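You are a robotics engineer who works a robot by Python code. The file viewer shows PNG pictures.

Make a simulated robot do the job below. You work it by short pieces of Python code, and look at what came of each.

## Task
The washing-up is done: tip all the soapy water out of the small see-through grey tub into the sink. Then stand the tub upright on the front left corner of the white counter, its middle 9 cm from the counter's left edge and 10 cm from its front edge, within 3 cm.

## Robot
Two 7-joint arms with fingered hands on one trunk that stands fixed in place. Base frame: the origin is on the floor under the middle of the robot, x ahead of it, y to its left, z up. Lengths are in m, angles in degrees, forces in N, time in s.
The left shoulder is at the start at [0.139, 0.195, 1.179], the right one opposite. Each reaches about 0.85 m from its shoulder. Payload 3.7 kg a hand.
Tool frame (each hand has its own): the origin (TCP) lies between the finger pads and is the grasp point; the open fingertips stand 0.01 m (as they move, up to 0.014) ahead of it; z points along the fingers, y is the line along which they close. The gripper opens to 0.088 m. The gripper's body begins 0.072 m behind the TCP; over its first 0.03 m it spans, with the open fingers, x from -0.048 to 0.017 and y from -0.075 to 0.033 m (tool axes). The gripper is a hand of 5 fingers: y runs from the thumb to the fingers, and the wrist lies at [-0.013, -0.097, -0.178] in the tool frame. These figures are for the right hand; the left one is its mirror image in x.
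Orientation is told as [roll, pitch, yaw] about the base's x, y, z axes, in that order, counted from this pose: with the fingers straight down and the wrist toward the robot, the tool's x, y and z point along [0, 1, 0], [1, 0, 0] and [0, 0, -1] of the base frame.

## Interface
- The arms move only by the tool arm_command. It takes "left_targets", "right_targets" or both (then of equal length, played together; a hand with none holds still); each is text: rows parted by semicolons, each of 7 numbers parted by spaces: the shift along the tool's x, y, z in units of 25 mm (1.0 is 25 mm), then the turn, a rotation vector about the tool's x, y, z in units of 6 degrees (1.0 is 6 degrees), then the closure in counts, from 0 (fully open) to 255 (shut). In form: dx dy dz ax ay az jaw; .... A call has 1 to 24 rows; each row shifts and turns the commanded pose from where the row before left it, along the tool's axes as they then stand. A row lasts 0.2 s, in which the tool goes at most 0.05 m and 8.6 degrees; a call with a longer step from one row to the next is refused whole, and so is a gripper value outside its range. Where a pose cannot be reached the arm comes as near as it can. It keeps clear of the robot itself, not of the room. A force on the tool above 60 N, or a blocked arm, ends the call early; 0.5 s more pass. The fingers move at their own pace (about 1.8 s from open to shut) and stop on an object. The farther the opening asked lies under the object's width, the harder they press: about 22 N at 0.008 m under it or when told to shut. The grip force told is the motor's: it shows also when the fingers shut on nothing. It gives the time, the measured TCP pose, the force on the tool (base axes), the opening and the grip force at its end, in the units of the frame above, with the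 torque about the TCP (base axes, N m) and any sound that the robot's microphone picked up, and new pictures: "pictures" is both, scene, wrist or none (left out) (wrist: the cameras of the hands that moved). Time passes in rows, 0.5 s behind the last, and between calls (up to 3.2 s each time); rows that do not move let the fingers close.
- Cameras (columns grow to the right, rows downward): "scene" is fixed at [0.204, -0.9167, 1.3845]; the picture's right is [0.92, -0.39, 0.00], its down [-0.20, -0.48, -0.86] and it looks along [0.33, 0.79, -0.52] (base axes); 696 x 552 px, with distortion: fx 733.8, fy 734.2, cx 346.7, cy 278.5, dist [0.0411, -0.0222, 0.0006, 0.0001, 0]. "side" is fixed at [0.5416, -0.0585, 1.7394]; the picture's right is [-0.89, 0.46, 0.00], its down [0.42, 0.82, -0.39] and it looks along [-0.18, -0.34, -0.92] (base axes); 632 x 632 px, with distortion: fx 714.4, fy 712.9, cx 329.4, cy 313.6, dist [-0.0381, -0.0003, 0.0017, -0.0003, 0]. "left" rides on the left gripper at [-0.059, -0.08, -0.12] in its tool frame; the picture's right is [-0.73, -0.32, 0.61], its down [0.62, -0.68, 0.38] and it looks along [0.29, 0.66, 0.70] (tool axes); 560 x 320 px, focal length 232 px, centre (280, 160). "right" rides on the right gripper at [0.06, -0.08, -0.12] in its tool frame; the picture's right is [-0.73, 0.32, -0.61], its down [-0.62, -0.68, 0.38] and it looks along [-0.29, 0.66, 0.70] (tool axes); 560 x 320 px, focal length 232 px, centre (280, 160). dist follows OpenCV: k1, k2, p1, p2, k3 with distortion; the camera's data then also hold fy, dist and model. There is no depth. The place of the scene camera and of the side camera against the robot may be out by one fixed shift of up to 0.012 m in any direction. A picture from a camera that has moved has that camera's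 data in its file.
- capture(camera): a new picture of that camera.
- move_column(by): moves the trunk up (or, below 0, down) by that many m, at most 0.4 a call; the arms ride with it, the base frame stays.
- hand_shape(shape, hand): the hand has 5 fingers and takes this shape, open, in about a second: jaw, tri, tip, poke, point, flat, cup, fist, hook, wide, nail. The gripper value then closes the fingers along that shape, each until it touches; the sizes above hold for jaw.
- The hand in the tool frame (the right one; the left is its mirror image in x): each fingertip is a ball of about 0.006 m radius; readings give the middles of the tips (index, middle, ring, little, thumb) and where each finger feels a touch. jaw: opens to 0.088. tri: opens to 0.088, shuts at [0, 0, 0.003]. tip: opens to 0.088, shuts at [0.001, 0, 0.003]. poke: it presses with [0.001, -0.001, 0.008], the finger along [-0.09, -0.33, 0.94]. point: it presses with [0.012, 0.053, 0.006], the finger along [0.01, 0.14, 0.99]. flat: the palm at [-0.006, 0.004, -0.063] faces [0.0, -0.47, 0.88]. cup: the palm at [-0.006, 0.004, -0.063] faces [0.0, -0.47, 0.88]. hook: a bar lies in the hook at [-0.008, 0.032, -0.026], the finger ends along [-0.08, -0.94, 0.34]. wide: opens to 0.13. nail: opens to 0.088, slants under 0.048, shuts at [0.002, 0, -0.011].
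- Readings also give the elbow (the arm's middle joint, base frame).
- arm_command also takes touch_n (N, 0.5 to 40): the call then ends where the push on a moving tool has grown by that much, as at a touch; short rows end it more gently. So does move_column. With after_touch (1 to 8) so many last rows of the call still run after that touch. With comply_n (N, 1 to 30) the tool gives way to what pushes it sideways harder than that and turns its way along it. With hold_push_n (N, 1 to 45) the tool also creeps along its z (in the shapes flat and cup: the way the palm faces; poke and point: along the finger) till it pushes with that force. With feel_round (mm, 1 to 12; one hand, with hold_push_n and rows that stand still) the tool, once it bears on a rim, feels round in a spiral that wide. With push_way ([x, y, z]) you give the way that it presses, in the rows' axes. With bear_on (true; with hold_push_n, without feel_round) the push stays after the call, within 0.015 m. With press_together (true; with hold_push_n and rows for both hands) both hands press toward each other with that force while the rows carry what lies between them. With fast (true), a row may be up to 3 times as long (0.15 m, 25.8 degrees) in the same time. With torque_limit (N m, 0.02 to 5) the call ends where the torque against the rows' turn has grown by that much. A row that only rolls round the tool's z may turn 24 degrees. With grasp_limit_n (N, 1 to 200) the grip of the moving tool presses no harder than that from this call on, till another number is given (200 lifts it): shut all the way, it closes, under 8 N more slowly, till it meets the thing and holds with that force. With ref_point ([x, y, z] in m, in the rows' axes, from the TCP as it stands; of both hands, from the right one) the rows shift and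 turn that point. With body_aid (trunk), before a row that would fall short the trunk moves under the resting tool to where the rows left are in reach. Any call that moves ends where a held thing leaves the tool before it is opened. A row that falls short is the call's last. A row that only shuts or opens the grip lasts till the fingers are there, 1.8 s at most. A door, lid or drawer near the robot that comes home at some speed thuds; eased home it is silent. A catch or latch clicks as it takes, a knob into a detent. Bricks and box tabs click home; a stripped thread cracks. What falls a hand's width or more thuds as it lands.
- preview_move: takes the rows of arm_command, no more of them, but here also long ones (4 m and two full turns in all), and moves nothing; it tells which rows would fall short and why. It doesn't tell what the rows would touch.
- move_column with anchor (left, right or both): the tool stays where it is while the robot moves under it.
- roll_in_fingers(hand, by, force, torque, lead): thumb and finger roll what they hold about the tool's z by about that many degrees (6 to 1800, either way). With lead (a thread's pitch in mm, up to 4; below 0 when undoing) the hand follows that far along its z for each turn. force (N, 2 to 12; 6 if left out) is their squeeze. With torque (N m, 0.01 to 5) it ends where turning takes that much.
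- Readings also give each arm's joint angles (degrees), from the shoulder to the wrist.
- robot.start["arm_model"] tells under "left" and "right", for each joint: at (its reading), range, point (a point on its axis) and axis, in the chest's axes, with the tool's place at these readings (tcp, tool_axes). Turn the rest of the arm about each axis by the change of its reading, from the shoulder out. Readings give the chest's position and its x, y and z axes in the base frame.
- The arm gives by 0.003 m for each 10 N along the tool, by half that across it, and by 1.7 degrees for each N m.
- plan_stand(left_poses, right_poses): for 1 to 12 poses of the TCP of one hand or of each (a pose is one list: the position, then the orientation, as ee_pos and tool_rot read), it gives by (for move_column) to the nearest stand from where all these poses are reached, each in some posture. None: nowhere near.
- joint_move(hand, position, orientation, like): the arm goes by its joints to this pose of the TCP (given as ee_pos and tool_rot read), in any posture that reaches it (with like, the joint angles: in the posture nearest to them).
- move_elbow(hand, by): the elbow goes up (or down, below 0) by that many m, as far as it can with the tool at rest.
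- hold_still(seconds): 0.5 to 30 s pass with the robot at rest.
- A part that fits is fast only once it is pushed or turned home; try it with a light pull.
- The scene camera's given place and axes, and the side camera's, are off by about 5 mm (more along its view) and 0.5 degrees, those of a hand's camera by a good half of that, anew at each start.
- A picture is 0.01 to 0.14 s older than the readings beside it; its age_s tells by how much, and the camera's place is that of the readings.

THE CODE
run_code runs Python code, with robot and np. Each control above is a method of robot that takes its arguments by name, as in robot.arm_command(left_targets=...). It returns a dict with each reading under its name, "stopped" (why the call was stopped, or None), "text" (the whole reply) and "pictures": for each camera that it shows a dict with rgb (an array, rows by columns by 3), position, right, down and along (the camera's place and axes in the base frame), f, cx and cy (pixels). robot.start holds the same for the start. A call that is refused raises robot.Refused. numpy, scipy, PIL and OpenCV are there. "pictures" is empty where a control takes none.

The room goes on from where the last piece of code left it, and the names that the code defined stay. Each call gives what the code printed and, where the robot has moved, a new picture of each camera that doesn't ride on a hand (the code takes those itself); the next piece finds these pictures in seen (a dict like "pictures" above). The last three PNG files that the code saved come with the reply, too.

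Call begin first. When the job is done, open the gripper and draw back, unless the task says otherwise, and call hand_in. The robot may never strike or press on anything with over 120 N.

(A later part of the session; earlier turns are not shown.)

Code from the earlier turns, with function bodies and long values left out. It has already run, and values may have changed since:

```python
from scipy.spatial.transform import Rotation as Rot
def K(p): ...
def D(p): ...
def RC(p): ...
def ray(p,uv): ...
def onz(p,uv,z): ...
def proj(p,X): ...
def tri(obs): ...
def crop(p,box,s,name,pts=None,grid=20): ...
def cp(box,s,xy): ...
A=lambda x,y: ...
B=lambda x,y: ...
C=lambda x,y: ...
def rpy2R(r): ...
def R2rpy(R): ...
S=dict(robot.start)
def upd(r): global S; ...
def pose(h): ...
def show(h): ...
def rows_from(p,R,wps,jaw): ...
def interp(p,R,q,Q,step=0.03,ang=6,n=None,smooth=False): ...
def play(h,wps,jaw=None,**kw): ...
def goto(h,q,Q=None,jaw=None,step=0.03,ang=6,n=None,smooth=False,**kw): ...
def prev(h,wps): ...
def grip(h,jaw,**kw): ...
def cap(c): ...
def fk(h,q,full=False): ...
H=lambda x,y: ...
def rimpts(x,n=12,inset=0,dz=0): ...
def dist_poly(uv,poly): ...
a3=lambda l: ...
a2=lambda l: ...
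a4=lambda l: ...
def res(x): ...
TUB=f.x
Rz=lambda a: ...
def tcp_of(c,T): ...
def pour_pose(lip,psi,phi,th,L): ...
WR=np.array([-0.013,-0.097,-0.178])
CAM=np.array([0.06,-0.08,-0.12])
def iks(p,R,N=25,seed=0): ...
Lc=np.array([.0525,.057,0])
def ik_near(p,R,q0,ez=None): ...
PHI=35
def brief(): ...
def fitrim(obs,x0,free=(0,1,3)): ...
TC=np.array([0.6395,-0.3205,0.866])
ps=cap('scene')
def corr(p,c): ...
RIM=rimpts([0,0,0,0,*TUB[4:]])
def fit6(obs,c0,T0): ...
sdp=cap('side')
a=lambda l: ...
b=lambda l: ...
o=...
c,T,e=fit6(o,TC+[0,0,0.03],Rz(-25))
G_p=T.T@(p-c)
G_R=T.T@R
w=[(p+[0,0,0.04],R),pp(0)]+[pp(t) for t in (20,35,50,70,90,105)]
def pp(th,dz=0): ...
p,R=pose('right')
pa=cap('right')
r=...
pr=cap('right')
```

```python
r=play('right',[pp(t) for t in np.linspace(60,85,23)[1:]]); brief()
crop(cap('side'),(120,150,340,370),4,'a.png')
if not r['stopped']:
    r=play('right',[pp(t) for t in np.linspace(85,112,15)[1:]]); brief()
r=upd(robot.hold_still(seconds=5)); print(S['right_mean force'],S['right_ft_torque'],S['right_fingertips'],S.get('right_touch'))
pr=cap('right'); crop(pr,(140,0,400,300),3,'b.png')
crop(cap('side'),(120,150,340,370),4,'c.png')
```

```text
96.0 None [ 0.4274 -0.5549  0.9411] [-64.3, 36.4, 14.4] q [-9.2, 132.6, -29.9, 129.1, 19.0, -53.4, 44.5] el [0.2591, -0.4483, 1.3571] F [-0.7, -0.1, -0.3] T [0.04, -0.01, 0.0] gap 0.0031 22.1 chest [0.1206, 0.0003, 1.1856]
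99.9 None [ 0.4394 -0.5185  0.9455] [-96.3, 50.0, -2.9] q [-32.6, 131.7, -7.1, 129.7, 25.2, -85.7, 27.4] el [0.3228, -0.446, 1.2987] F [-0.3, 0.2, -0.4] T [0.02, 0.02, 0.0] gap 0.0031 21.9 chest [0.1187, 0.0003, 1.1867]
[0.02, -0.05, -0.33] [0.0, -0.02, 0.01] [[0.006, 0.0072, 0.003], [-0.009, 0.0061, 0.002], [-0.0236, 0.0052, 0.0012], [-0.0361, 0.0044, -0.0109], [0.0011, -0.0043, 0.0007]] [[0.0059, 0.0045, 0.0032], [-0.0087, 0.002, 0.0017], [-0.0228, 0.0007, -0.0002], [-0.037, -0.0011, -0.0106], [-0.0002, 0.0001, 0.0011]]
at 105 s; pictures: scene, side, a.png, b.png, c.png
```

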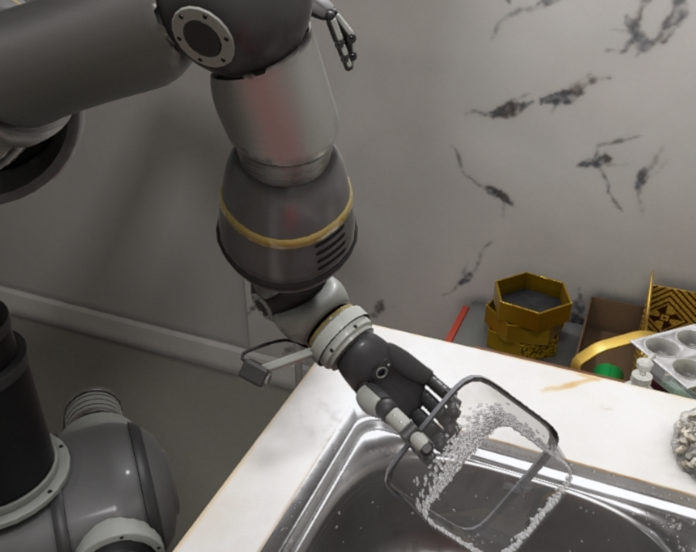

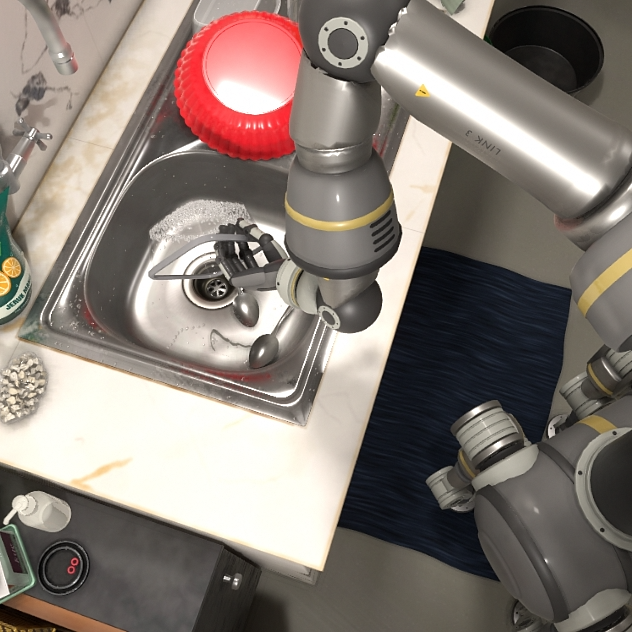

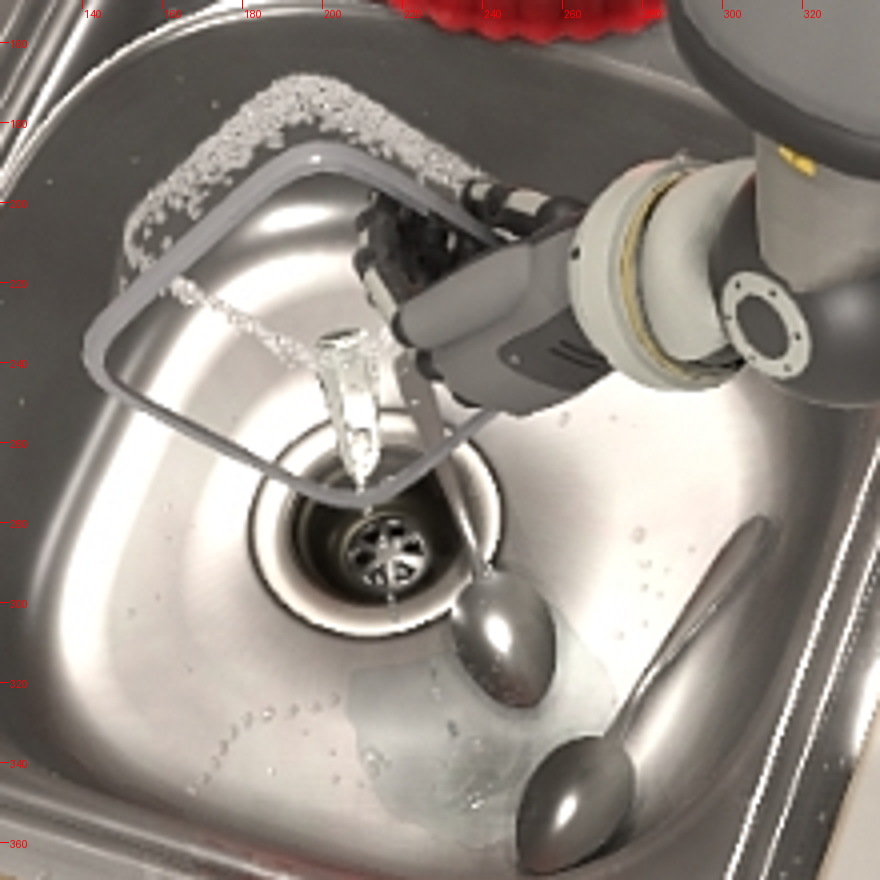

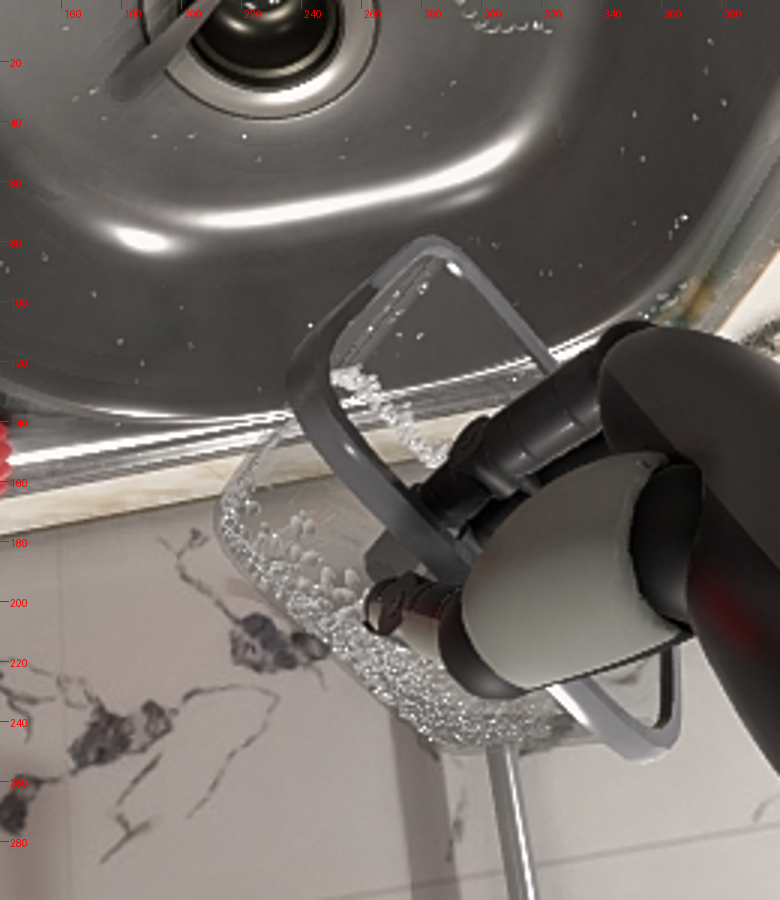

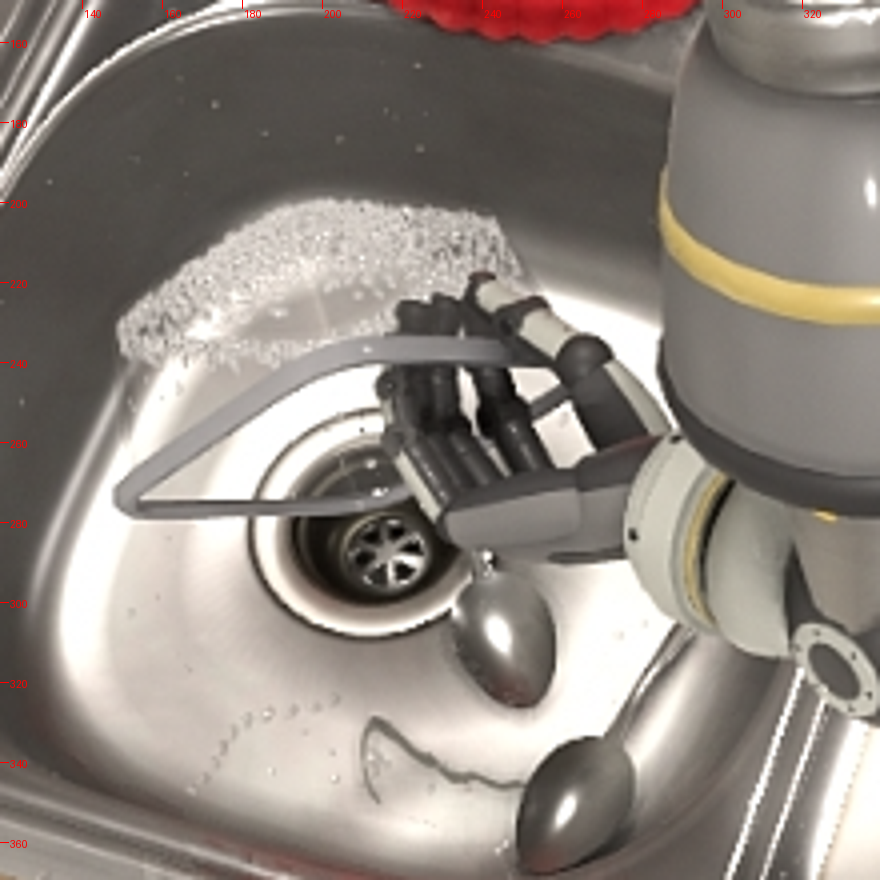

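```python
r=play('right',[pp(t) for t in np.linspace(112,120,6)[1:]]); brief()
r=upd(robot.hold_still(seconds=6)); print(S['right_mean force'])
pr=cap('right'); crop(pr,(140,0,400,300),3,'a.png')
r=play('right',[pp(t) for t in np.linspace(120,0,41)[1:]]); brief()
r=upd(robot.hold_still(seconds=2)); print(S['right_mean force'],S['right_ft_torque'],S['right_fingertips'],S.get('right_touch'))
pr=cap('right'); crop(pr,(140,60,400,300),4,'b.png')
crop(cap('side'),(120,150,340,370),4,'c.png')
```

```text
106.4 None [ 0.4449 -0.5077  0.9415] [-108.6, 51.6, -10.8] q [-42.4, 132.2, 0.0, 127.5, 25.0, -94.8, 24.0] el [0.3444, -0.4416, 1.2714] F [0.0, -0.7, -0.8] T [0.02, 0.01, -0.02] gap 0.0028 22.1 chest [0.1189, -0.0015, 1.187]
[0.07, -0.05, -0.47]
121.2 None [ 0.4143 -0.5111  0.9063] [-4.8, -27.7, -8.7] q [108.0, 123.6, -123.5, 125.4, -18.5, -17.8, 91.5] el [-0.0231, -0.487, 1.1619] F [-0.7, -0.4, -0.4] T [-0.03, 0.0, -0.01] gap 0.0031 22.2 chest [0.118, -0.0001, 1.1883]
[-0.08, 0.05, -0.43] [0.0, 0.04, -0.01] [[0.006, 0.0066, 0.003], [-0.008, 0.006, 0.0021], [-0.0235, 0.0051, 0.0005], [-0.0363, 0.0046, -0.0119], [0.0006, -0.0032, 0.0018]] [[0.0061, 0.0043, 0.0016], [-0.0086, 0.0017, 0.0015], [-0.0221, 0.0001, 0.0004], [-0.037, 0.0002, -0.0119], [0.0005, -0.0001, 0.0009]]
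at 123 s; pictures: scene, side, a.png, b.png, c.png
```

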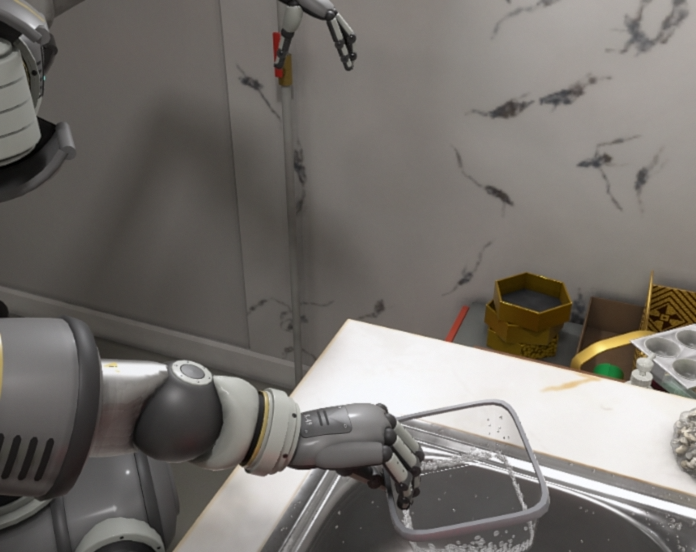

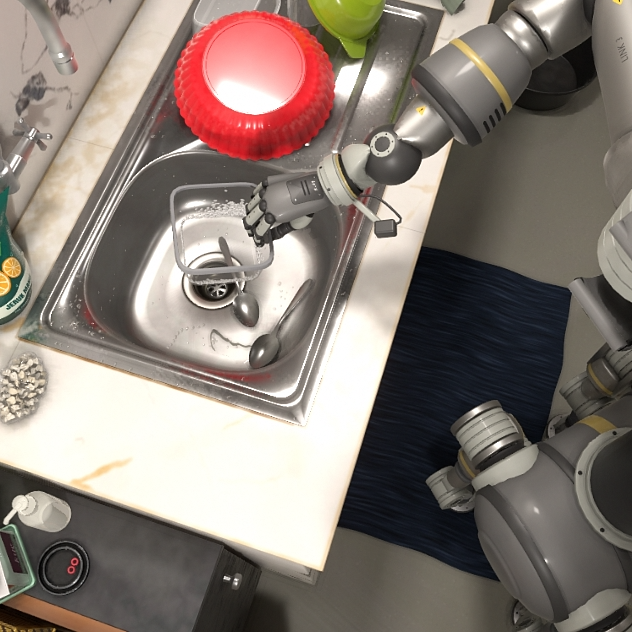

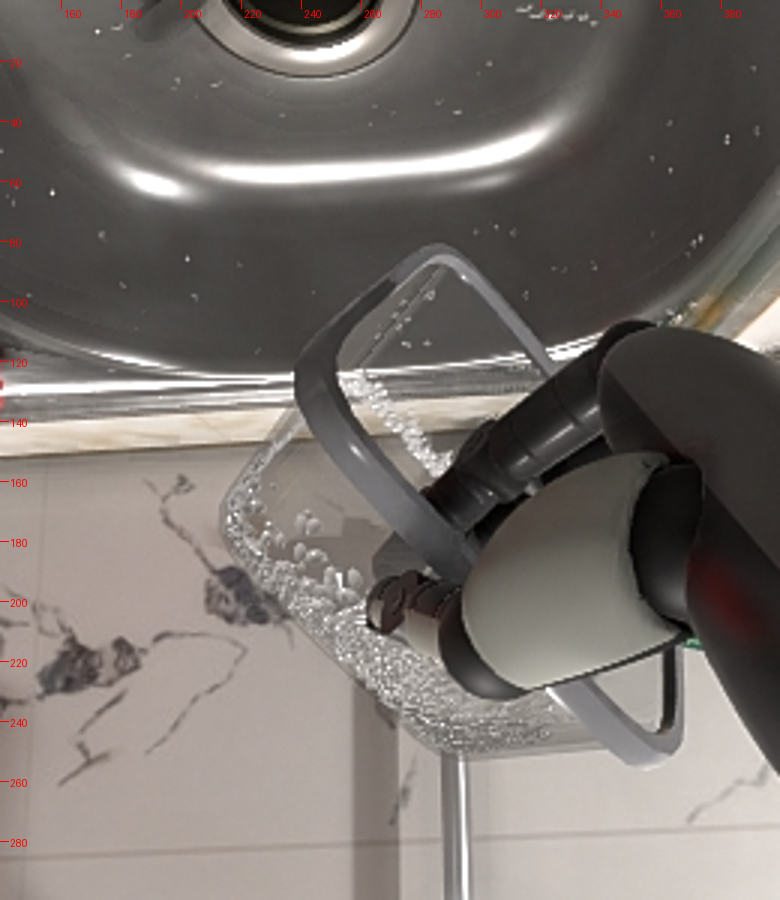

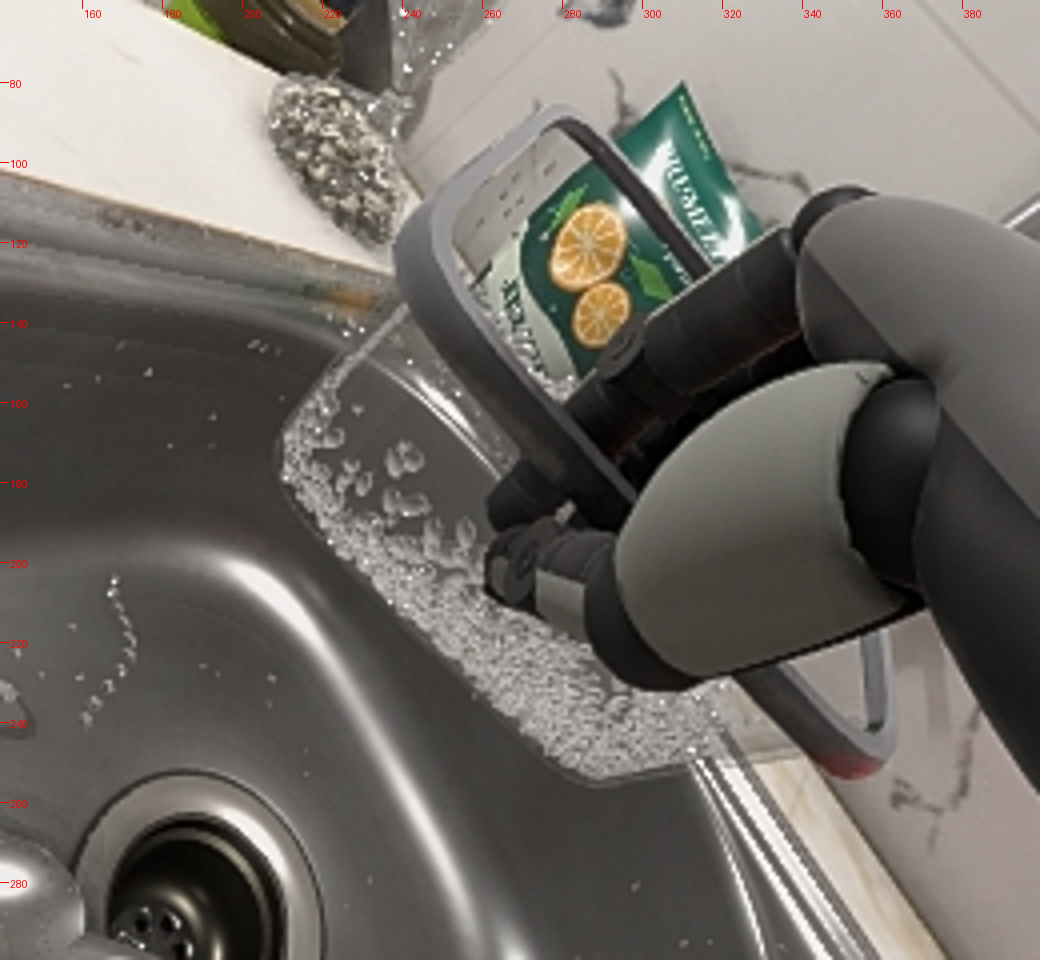

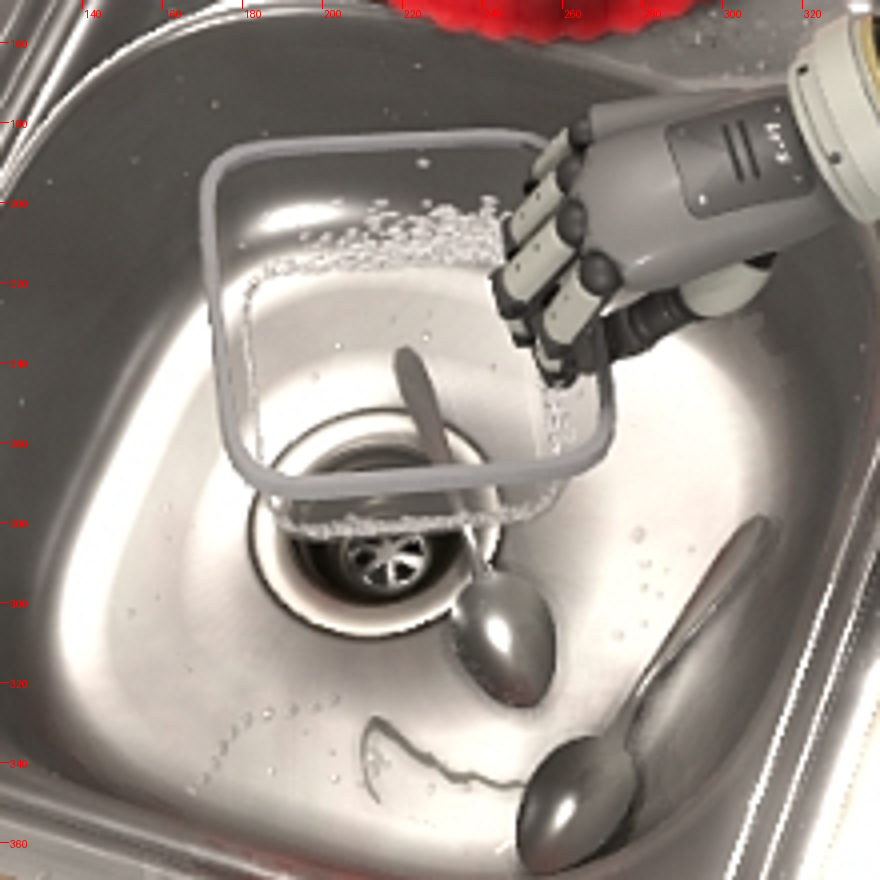

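```python
CORNER=np.array([0.537,-0.112]); eL=np.array([0.710,-0.704]); eF=np.array([-0.704,-0.710])
TGT=CORNER+0.09*eF+0.10*eL; print(TGT)
q=np.array([TGT[0]-0.052,TGT[1]+0.037,0.89]); Q=rpy2R([-3,-18,-22])
print(prev('right',[(q,Q),(q-[0,0,0.05],Q)])['text'])
r=goto('right',q,Q,n=24,smooth=True); brief()
r=upd(robot.hold_still(seconds=1.5)); print(S['right_mean force'],S['right_fingertips'])
ps=cap('scene');sdp=cap('side');pl=cap('left')
crop(ps,(300,210,500,410),5,'a.png'); crop(sdp,(180,380,380,580),5,'b.png'); crop(pl,(400,0,560,170),6,'c.png')
```

```text
[ 0.54464 -0.2463 ]
right hand would fall short: row 1 (row 1: joint 4 at its end (1 is at the shoulder); short by 0.158 m and 8.0 degrees; another posture of the arm reaches the last pose; with body_aid the robot looks for a place from which the rows are in reach)
right fingertips at the last pose, as now bent (base frame): [[0.5, -0.206, 0.839], [0.493, -0.219, 0.84], [0.486, -0.232, 0.841], [0.477, -0.242, 0.853], [0.488, -0.207, 0.838]]
126.2 None [ 0.4543 -0.3603  0.8954] [-3.8, -22.8, -15.1] q [102.7, 97.1, -127.3, 143.7, -12.3, -64.1, 99.7] el [0.1207, -0.528, 1.1636] F [0.7, 1.0, -0.6] T [0.03, 0.01, -0.01] gap 0.0025 21.7 chest [0.1192, 0.0004, 1.1855]
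[-0.16, 0.33, -0.22] [[0.0049, 0.0081, 0.0032], [-0.0083, 0.0058, 0.0025], [-0.0235, 0.0051, 0.0005], [-0.0367, 0.0046, -0.0107], [0.0007, -0.0017, 0.0005]]
at 128 s; pictures: scene, side, a.png, b.png, c.png
```

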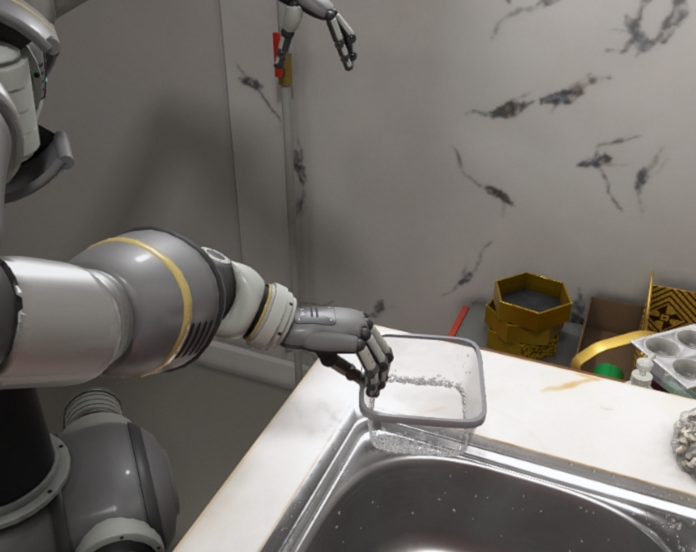

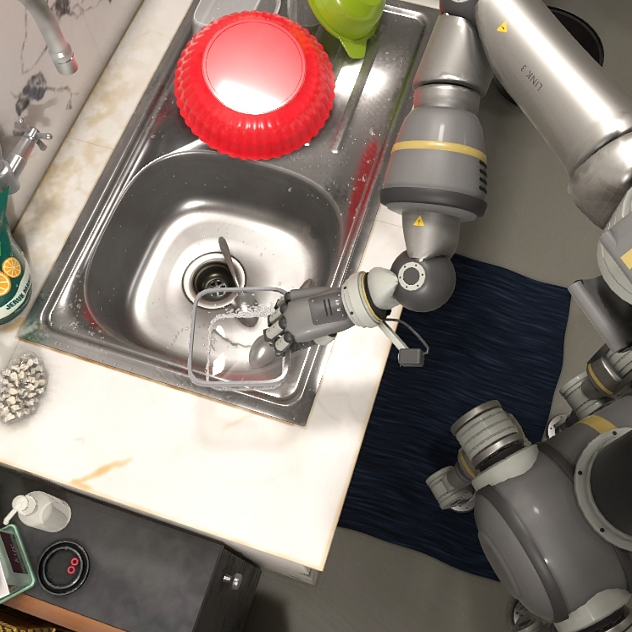

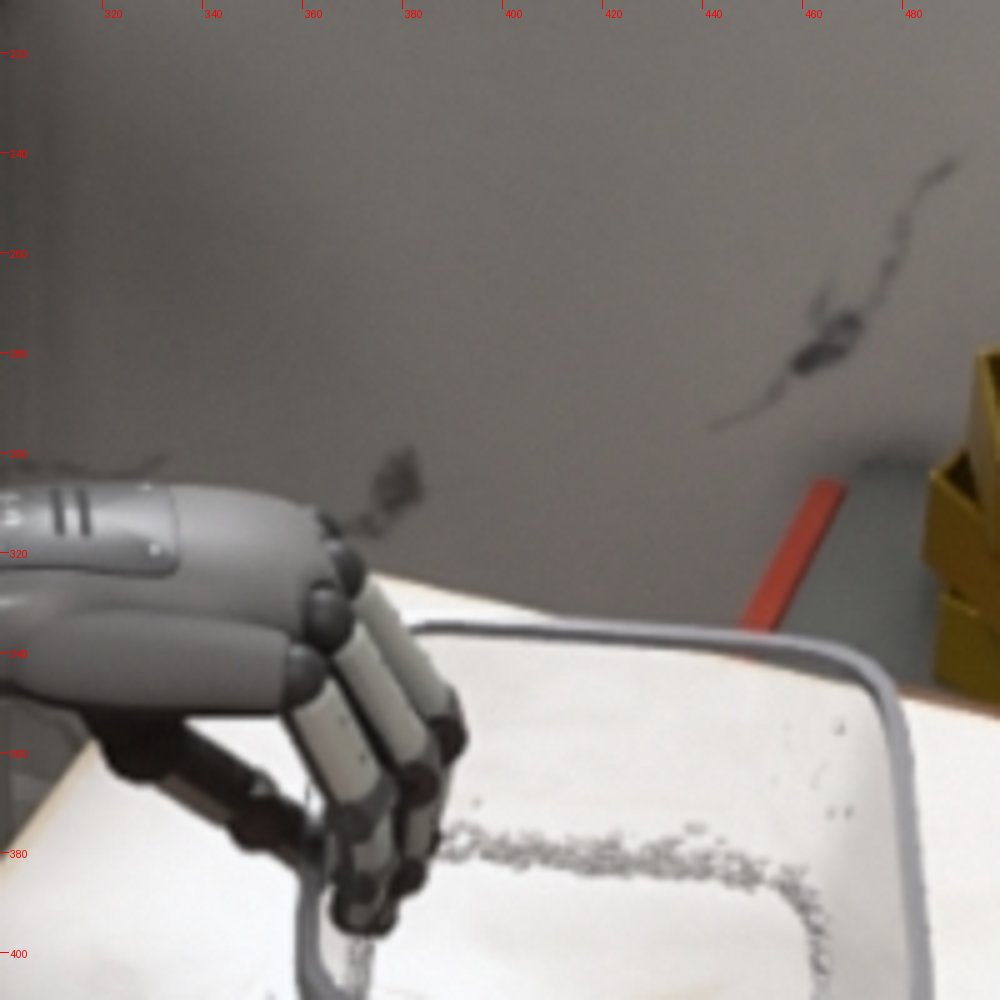

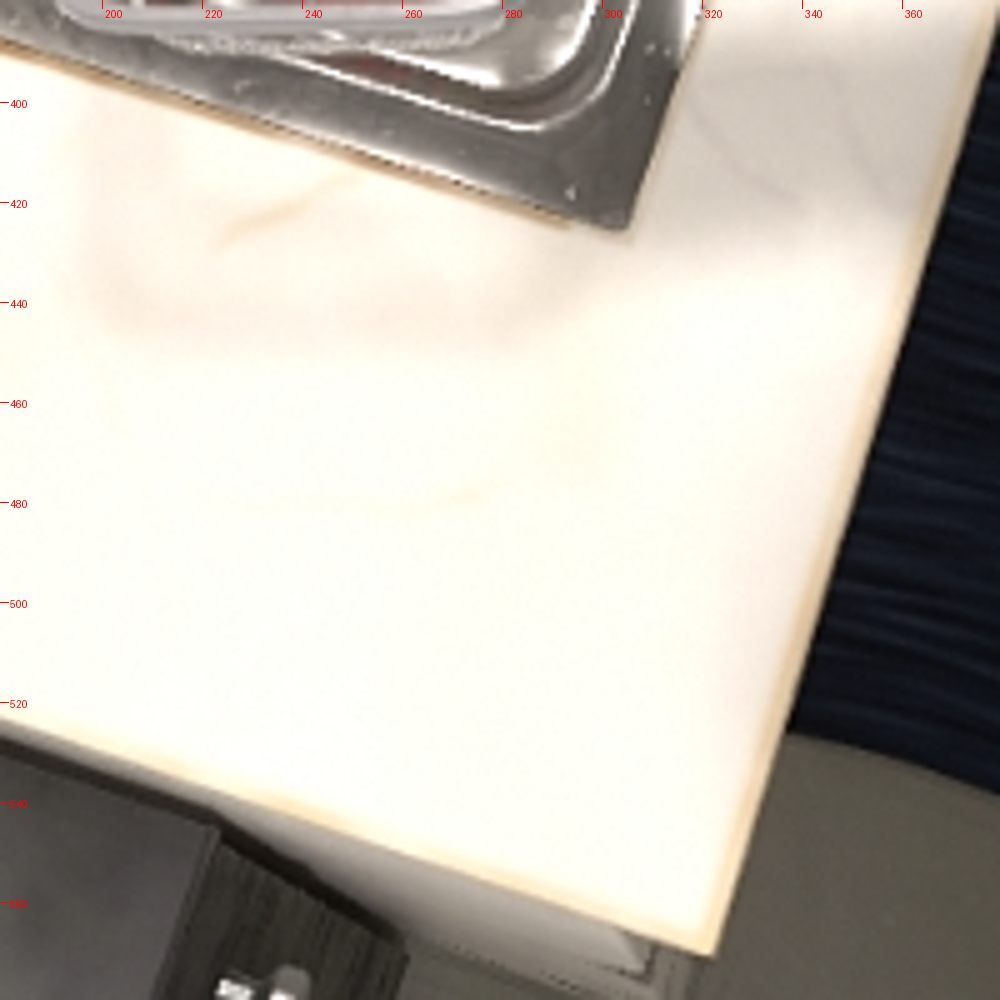

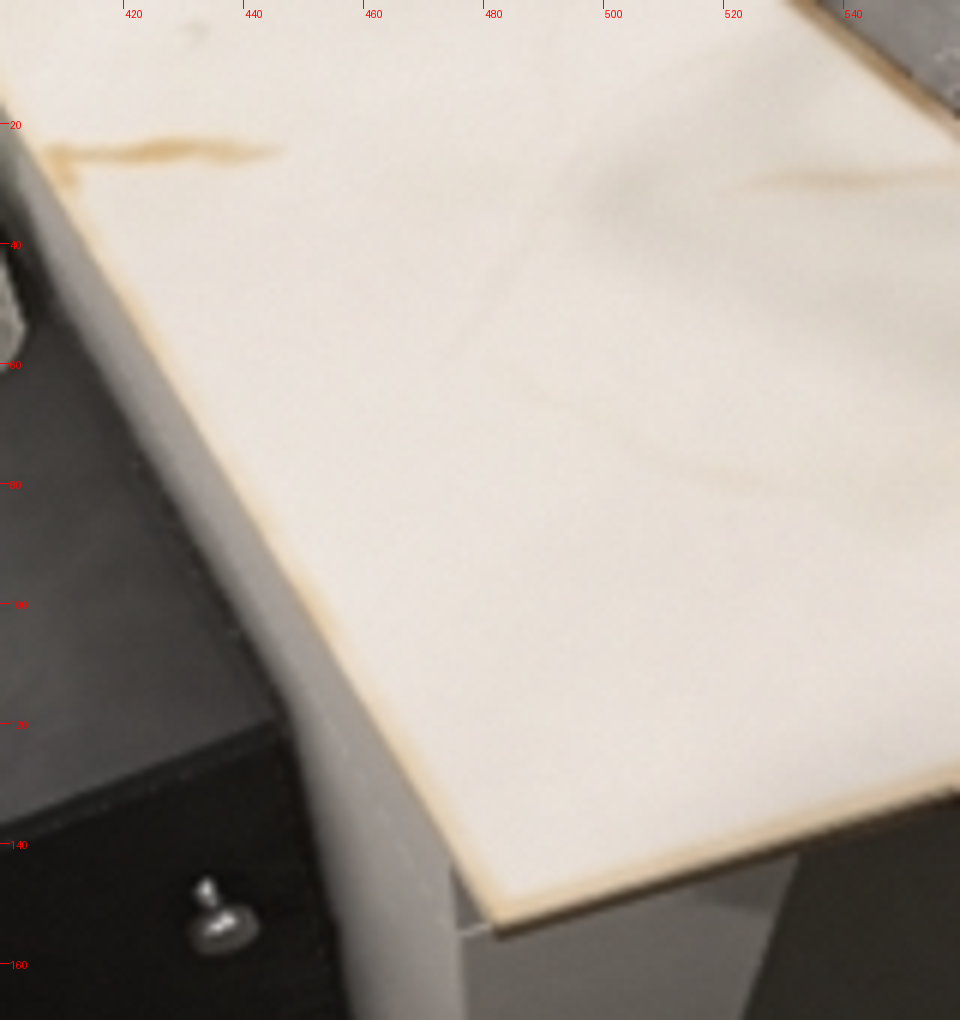

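```python
print(S['text'][-700:])
crop(ps,(330,300,530,480),5,'a.png'); crop(sdp,(160,260,340,420),5,'b.png')
p,R=pose('right')
for yaw in (-22,-30,-38):
    Q=rpy2R([-3,-18,yaw]); d=Rz(yaw+22)@np.array([-0.052,0.037,0]); q=np.array([*TGT,0.89])+d
    w=[(np.array([0.54,-0.36,0.90]),rpy2R([-3,-18,-22])),(q+[0.03,-0.03,0],Q),(q,Q),(q-[0,0,0.05],Q)]
    print(yaw,q.round(3),prev('right',w)['text'].split('\n')[0], ik_near(q,Q,np.array(S['right_joint angles']),1.1)[0].round(0))
```

```text
force: [-0.16, 0.33, -0.22]
right_ft_torque: [0.0, 0.02, 0.03]
right_finger_gap: 0.0033
right_grasp_force: 22.2
right_shape: jaw
right_fingertips: [[0.0049, 0.0081, 0.0032], [-0.0083, 0.0058, 0.0025], [-0.0235, 0.0051, 0.0005], [-0.0367, 0.0046, -0.0107], [0.0007, -0.0017, 0.0005]]
right_touch: [[0.0046, 0.005, 0.0014], [-0.0081, 0.003, 0.0011], [-0.0225, -0.0002, -0.0011], [-0.0366, 0.0023, -0.011], [0.0011, 0.0013, 0.0004]]
right_joint angles: [102.7, 97.2, -127.3, 143.7, -12.3, -64.0, 99.6]
right_elbow: [0.1202, -0.5285, 1.1657]
trunk travel left (down, up): [-0.2, 0.215]
chest position: [0.1191, 0.0004, 1.1855]
chest axes: [[0.9547, 0.0, -0.2976], [0.0, 1.0, 0.0], [0.2976, 0.0, 0.9547]]
-22 [ 0.493 -0.209  0.89 ] every row is in reach [  87.   57. -106.  142.    7. -104.  110.]
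-30 [ 0.498 -0.202  0.89 ] every row is in reach [  90.   50. -107.  139.   14. -112.  118.]
-38 [ 0.505 -0.196  0.89 ] every row is in reach [ 102.   42. -118.  135.   28. -114.  134.]
at 128 s; pictures: scene, side, a.png, b.png
```

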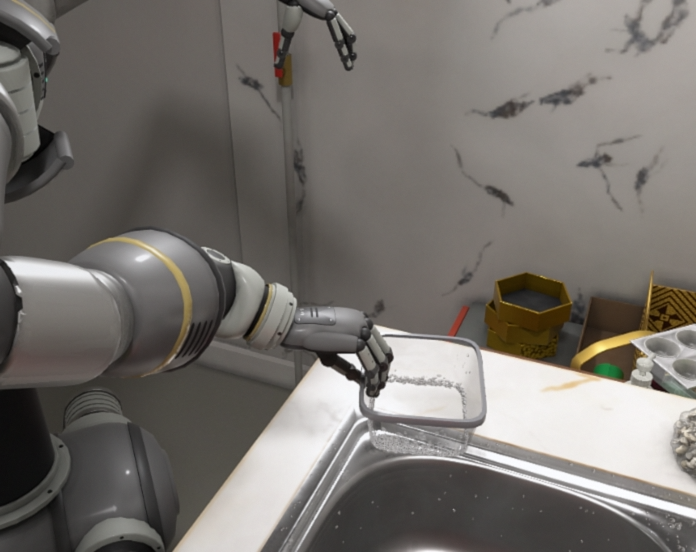

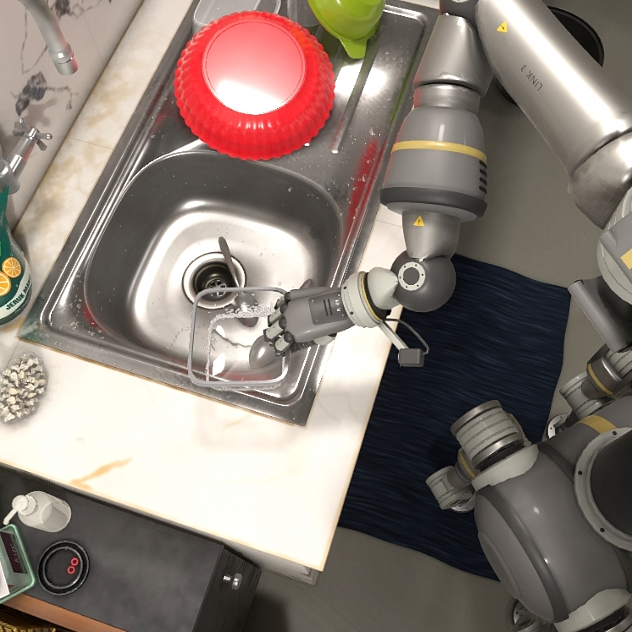

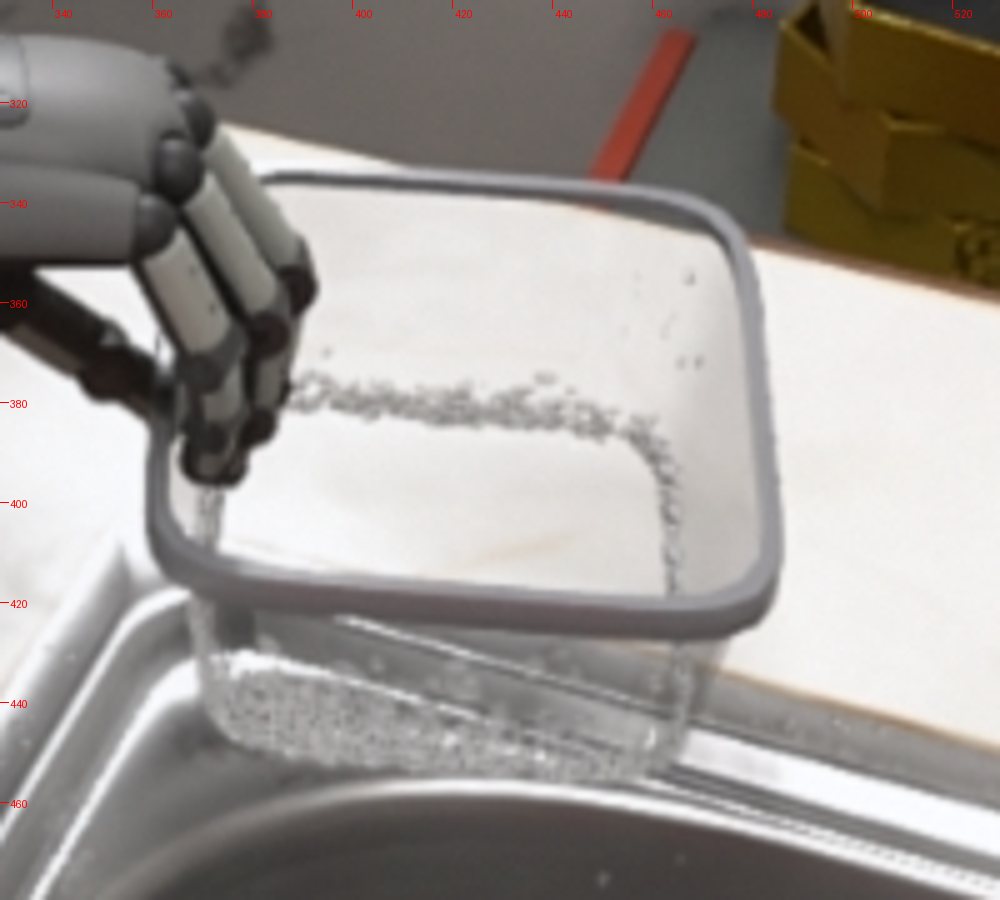

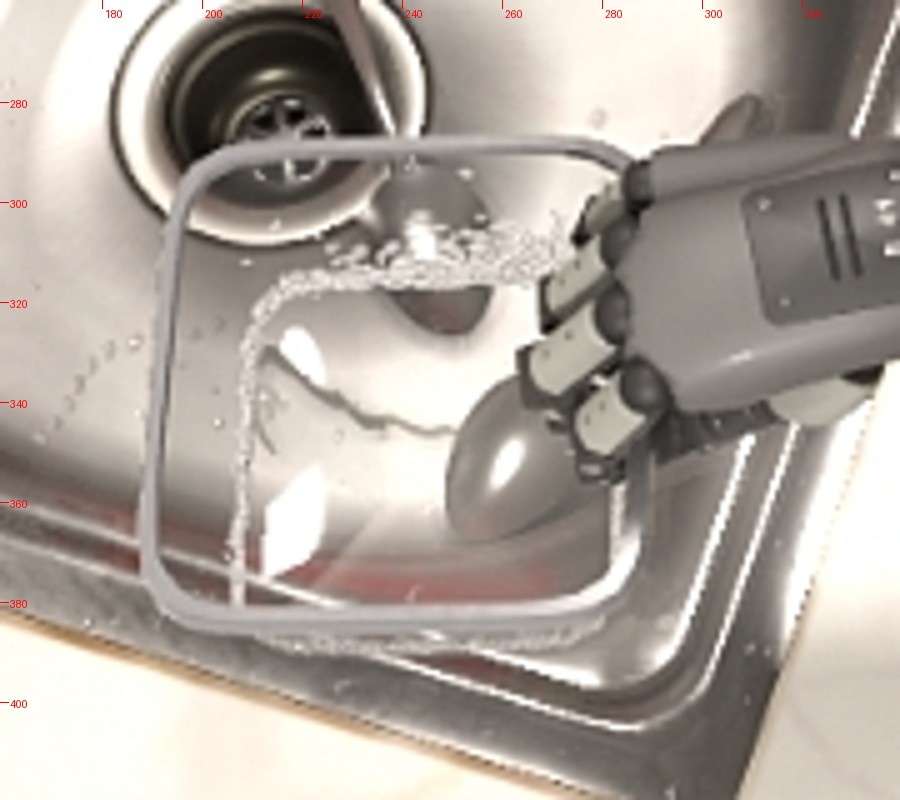

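```python
a=lambda l:[cp((330,300),5,q) for q in l]; b=lambda l:[cp((160,260),5,q) for q in l]
o=[(corr(ps,'scene'),a([(300,177),(450,182),(630,196),(700,213),(738,260),(760,400),(770,540),(752,595),(690,618),(500,605),(300,588),(200,567),(163,525),(160,450)])),
   (corr(sdp,'side'),b([(610,153),(560,144),(400,146),(260,150),(200,172),(175,230),(160,400),(150,550),(168,600),(230,622),(400,618),(540,612),(610,590),(635,530)]))]
p,R=pose('right')
c,T,e=fit6(o,p-(R@G_R.T)@G_p,R@G_R.T); print(c,Rot.from_matrix(T).as_euler('xyz',degrees=True),e)
G_p=T.T@(p-c); G_R=T.T@R; print(G_p,R2rpy(G_R))
r=upd(robot.move_column(by=0.10,anchor='right')); brief(); print(S['left_ee_pos'],S['chest axes'])
for ty in (-25,-35,-45):
    q,Q=tcp_of(np.array([*TGT,0.866]),Rz(ty))
    w=[(np.array([0.52,-0.34,0.90]),Q),(q+[0,0,0.04],Q),(q,Q)]
    print(ty,q.round(3),R2rpy(Q).round(1),prev('right',w)['text'].split('\n')[0], ik_near(q,Q,np.array(S['right_joint angles']),1.1)[0].round(0))
```

```text
[ 0.50273989 -0.39751412  0.91937825] [  2.38821499   1.04342188 -27.64869004] 1.0211293099309908
[-0.05968044  0.00912052 -0.02547137] [ -6.58459942 -23.27474245  13.6603322 ]
129.9 None [ 0.4535 -0.3603  0.8964] [-3.8, -22.8, -15.1] q [83.1, 73.1, -133.0, 121.1, -18.3, -65.4, 120.8] el [0.1817, -0.5095, 1.2363] F [-0.9, 0.5, -0.1] T [-0.02, 0.03, 0.0] gap 0.0024 22.0 chest [0.0513, 0.0004, 1.2831]
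[0.5591, 0.0815, 1.2088] [[0.9977, 0.0, -0.0676], [0.0, 1.0, -0.0001], [0.0676, 0.0001, 0.9977]]
-25 [ 0.494 -0.213  0.841] [ -6.6 -23.3 -11.3] every row is in reach [ 45.  49. -91. 110. -19. -78. 101.]
-35 [ 0.501 -0.205  0.841] [ -6.6 -23.3 -21.3] every row is in reach [ 51.  43. -97. 107. -12. -89. 108.]
-45 [ 0.509 -0.198  0.841] [ -6.6 -23.3 -31.3] every row is in reach [ 55.  37. -99. 102.  -4. -98. 114.]
at 130 s; pictures: scene, side
```

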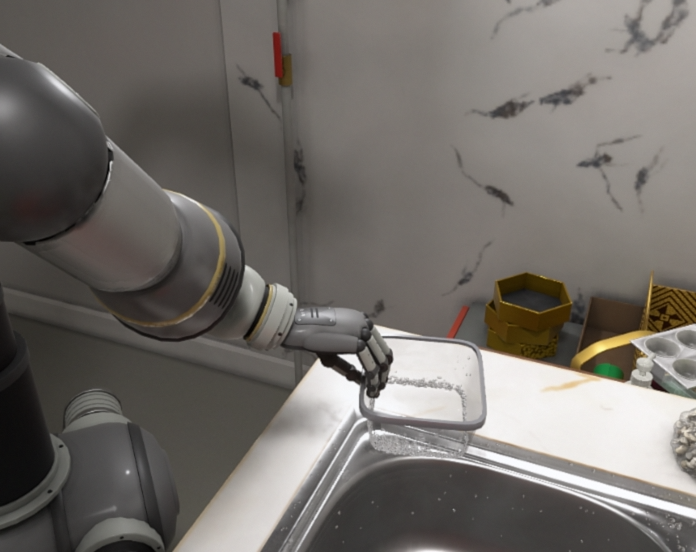

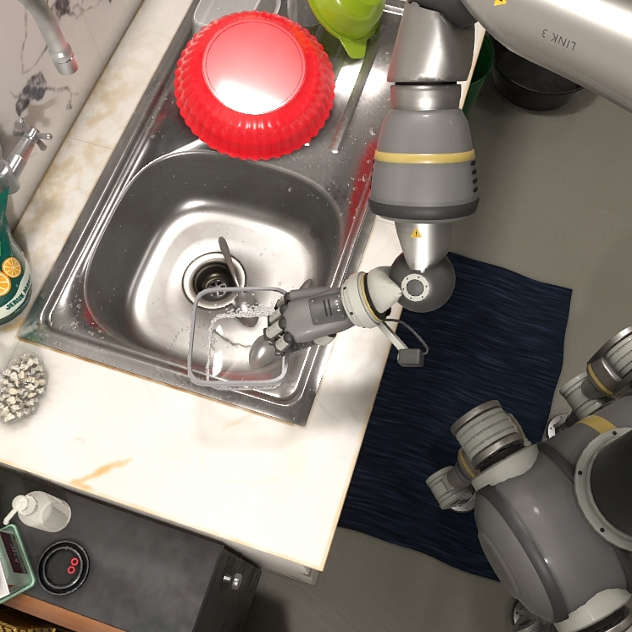

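```python
q,Q=tcp_of(np.array([*TGT,0.866]),Rz(-42))
t=prev('right',[(q+[0,0,0.04],Q),(q,Q)])['text'].split('\n')[0]; print(t)
if 'every row' in t:
    r=goto('right',q+[0,0,0.04],Q,n=18,smooth=True); brief()
    r=goto('right',q+[0,0,0.02],Q,n=6,smooth=True); brief()
r=upd(robot.hold_still(seconds=1.5)); print(S['right_mean force'],S['right_fingertips'])
p,R=pose('right');Tt=R@G_R.T;cc=p-Tt@G_p; X=(Tt@RIM.T).T+cc;print(cc)
ps=corr(cap('scene'),'scene');sdp=corr(cap('side'),'side')
crop(ps,(300,220,500,420),5,'a.png',X); crop(sdp,(180,380,380,580),5,'b.png',X)
```

```text
every row is in reach
133.7 None [ 0.5075 -0.2015  0.8818] [-6.0, -23.2, -28.5] q [69.7, 38.9, -113.2, 110.5, 4.6, -98.6, 120.7] el [0.3157, -0.3827, 1.162] F [-0.3, -0.1, -1.4] T [0.01, -0.01, 0.01] gap 0.0028 22.3 chest [0.0489, -0.0009, 1.2839]
135.2 None [ 0.5074 -0.1997  0.8591] [-6.6, -23.4, -28.5] q [67.3, 37.4, -113.4, 107.0, 3.2, -97.4, 121.4] el [0.3144, -0.3778, 1.1469] F [0.4, 0.0, -0.4] T [0.02, 0.02, 0.01] gap 0.0028 22.2 chest [0.049, -0.0009, 1.2839]
[0.02, -0.19, -0.31] [[0.0044, 0.0066, 0.0034], [-0.0085, 0.0061, 0.0018], [-0.0231, 0.0044, 0.0009], [-0.0347, 0.0053, -0.0117], [0.0005, -0.0032, 0.0014]]
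[ 0.54547937 -0.24640023  0.88476227]
at 137 s; pictures: scene, side, a.png, b.png
```

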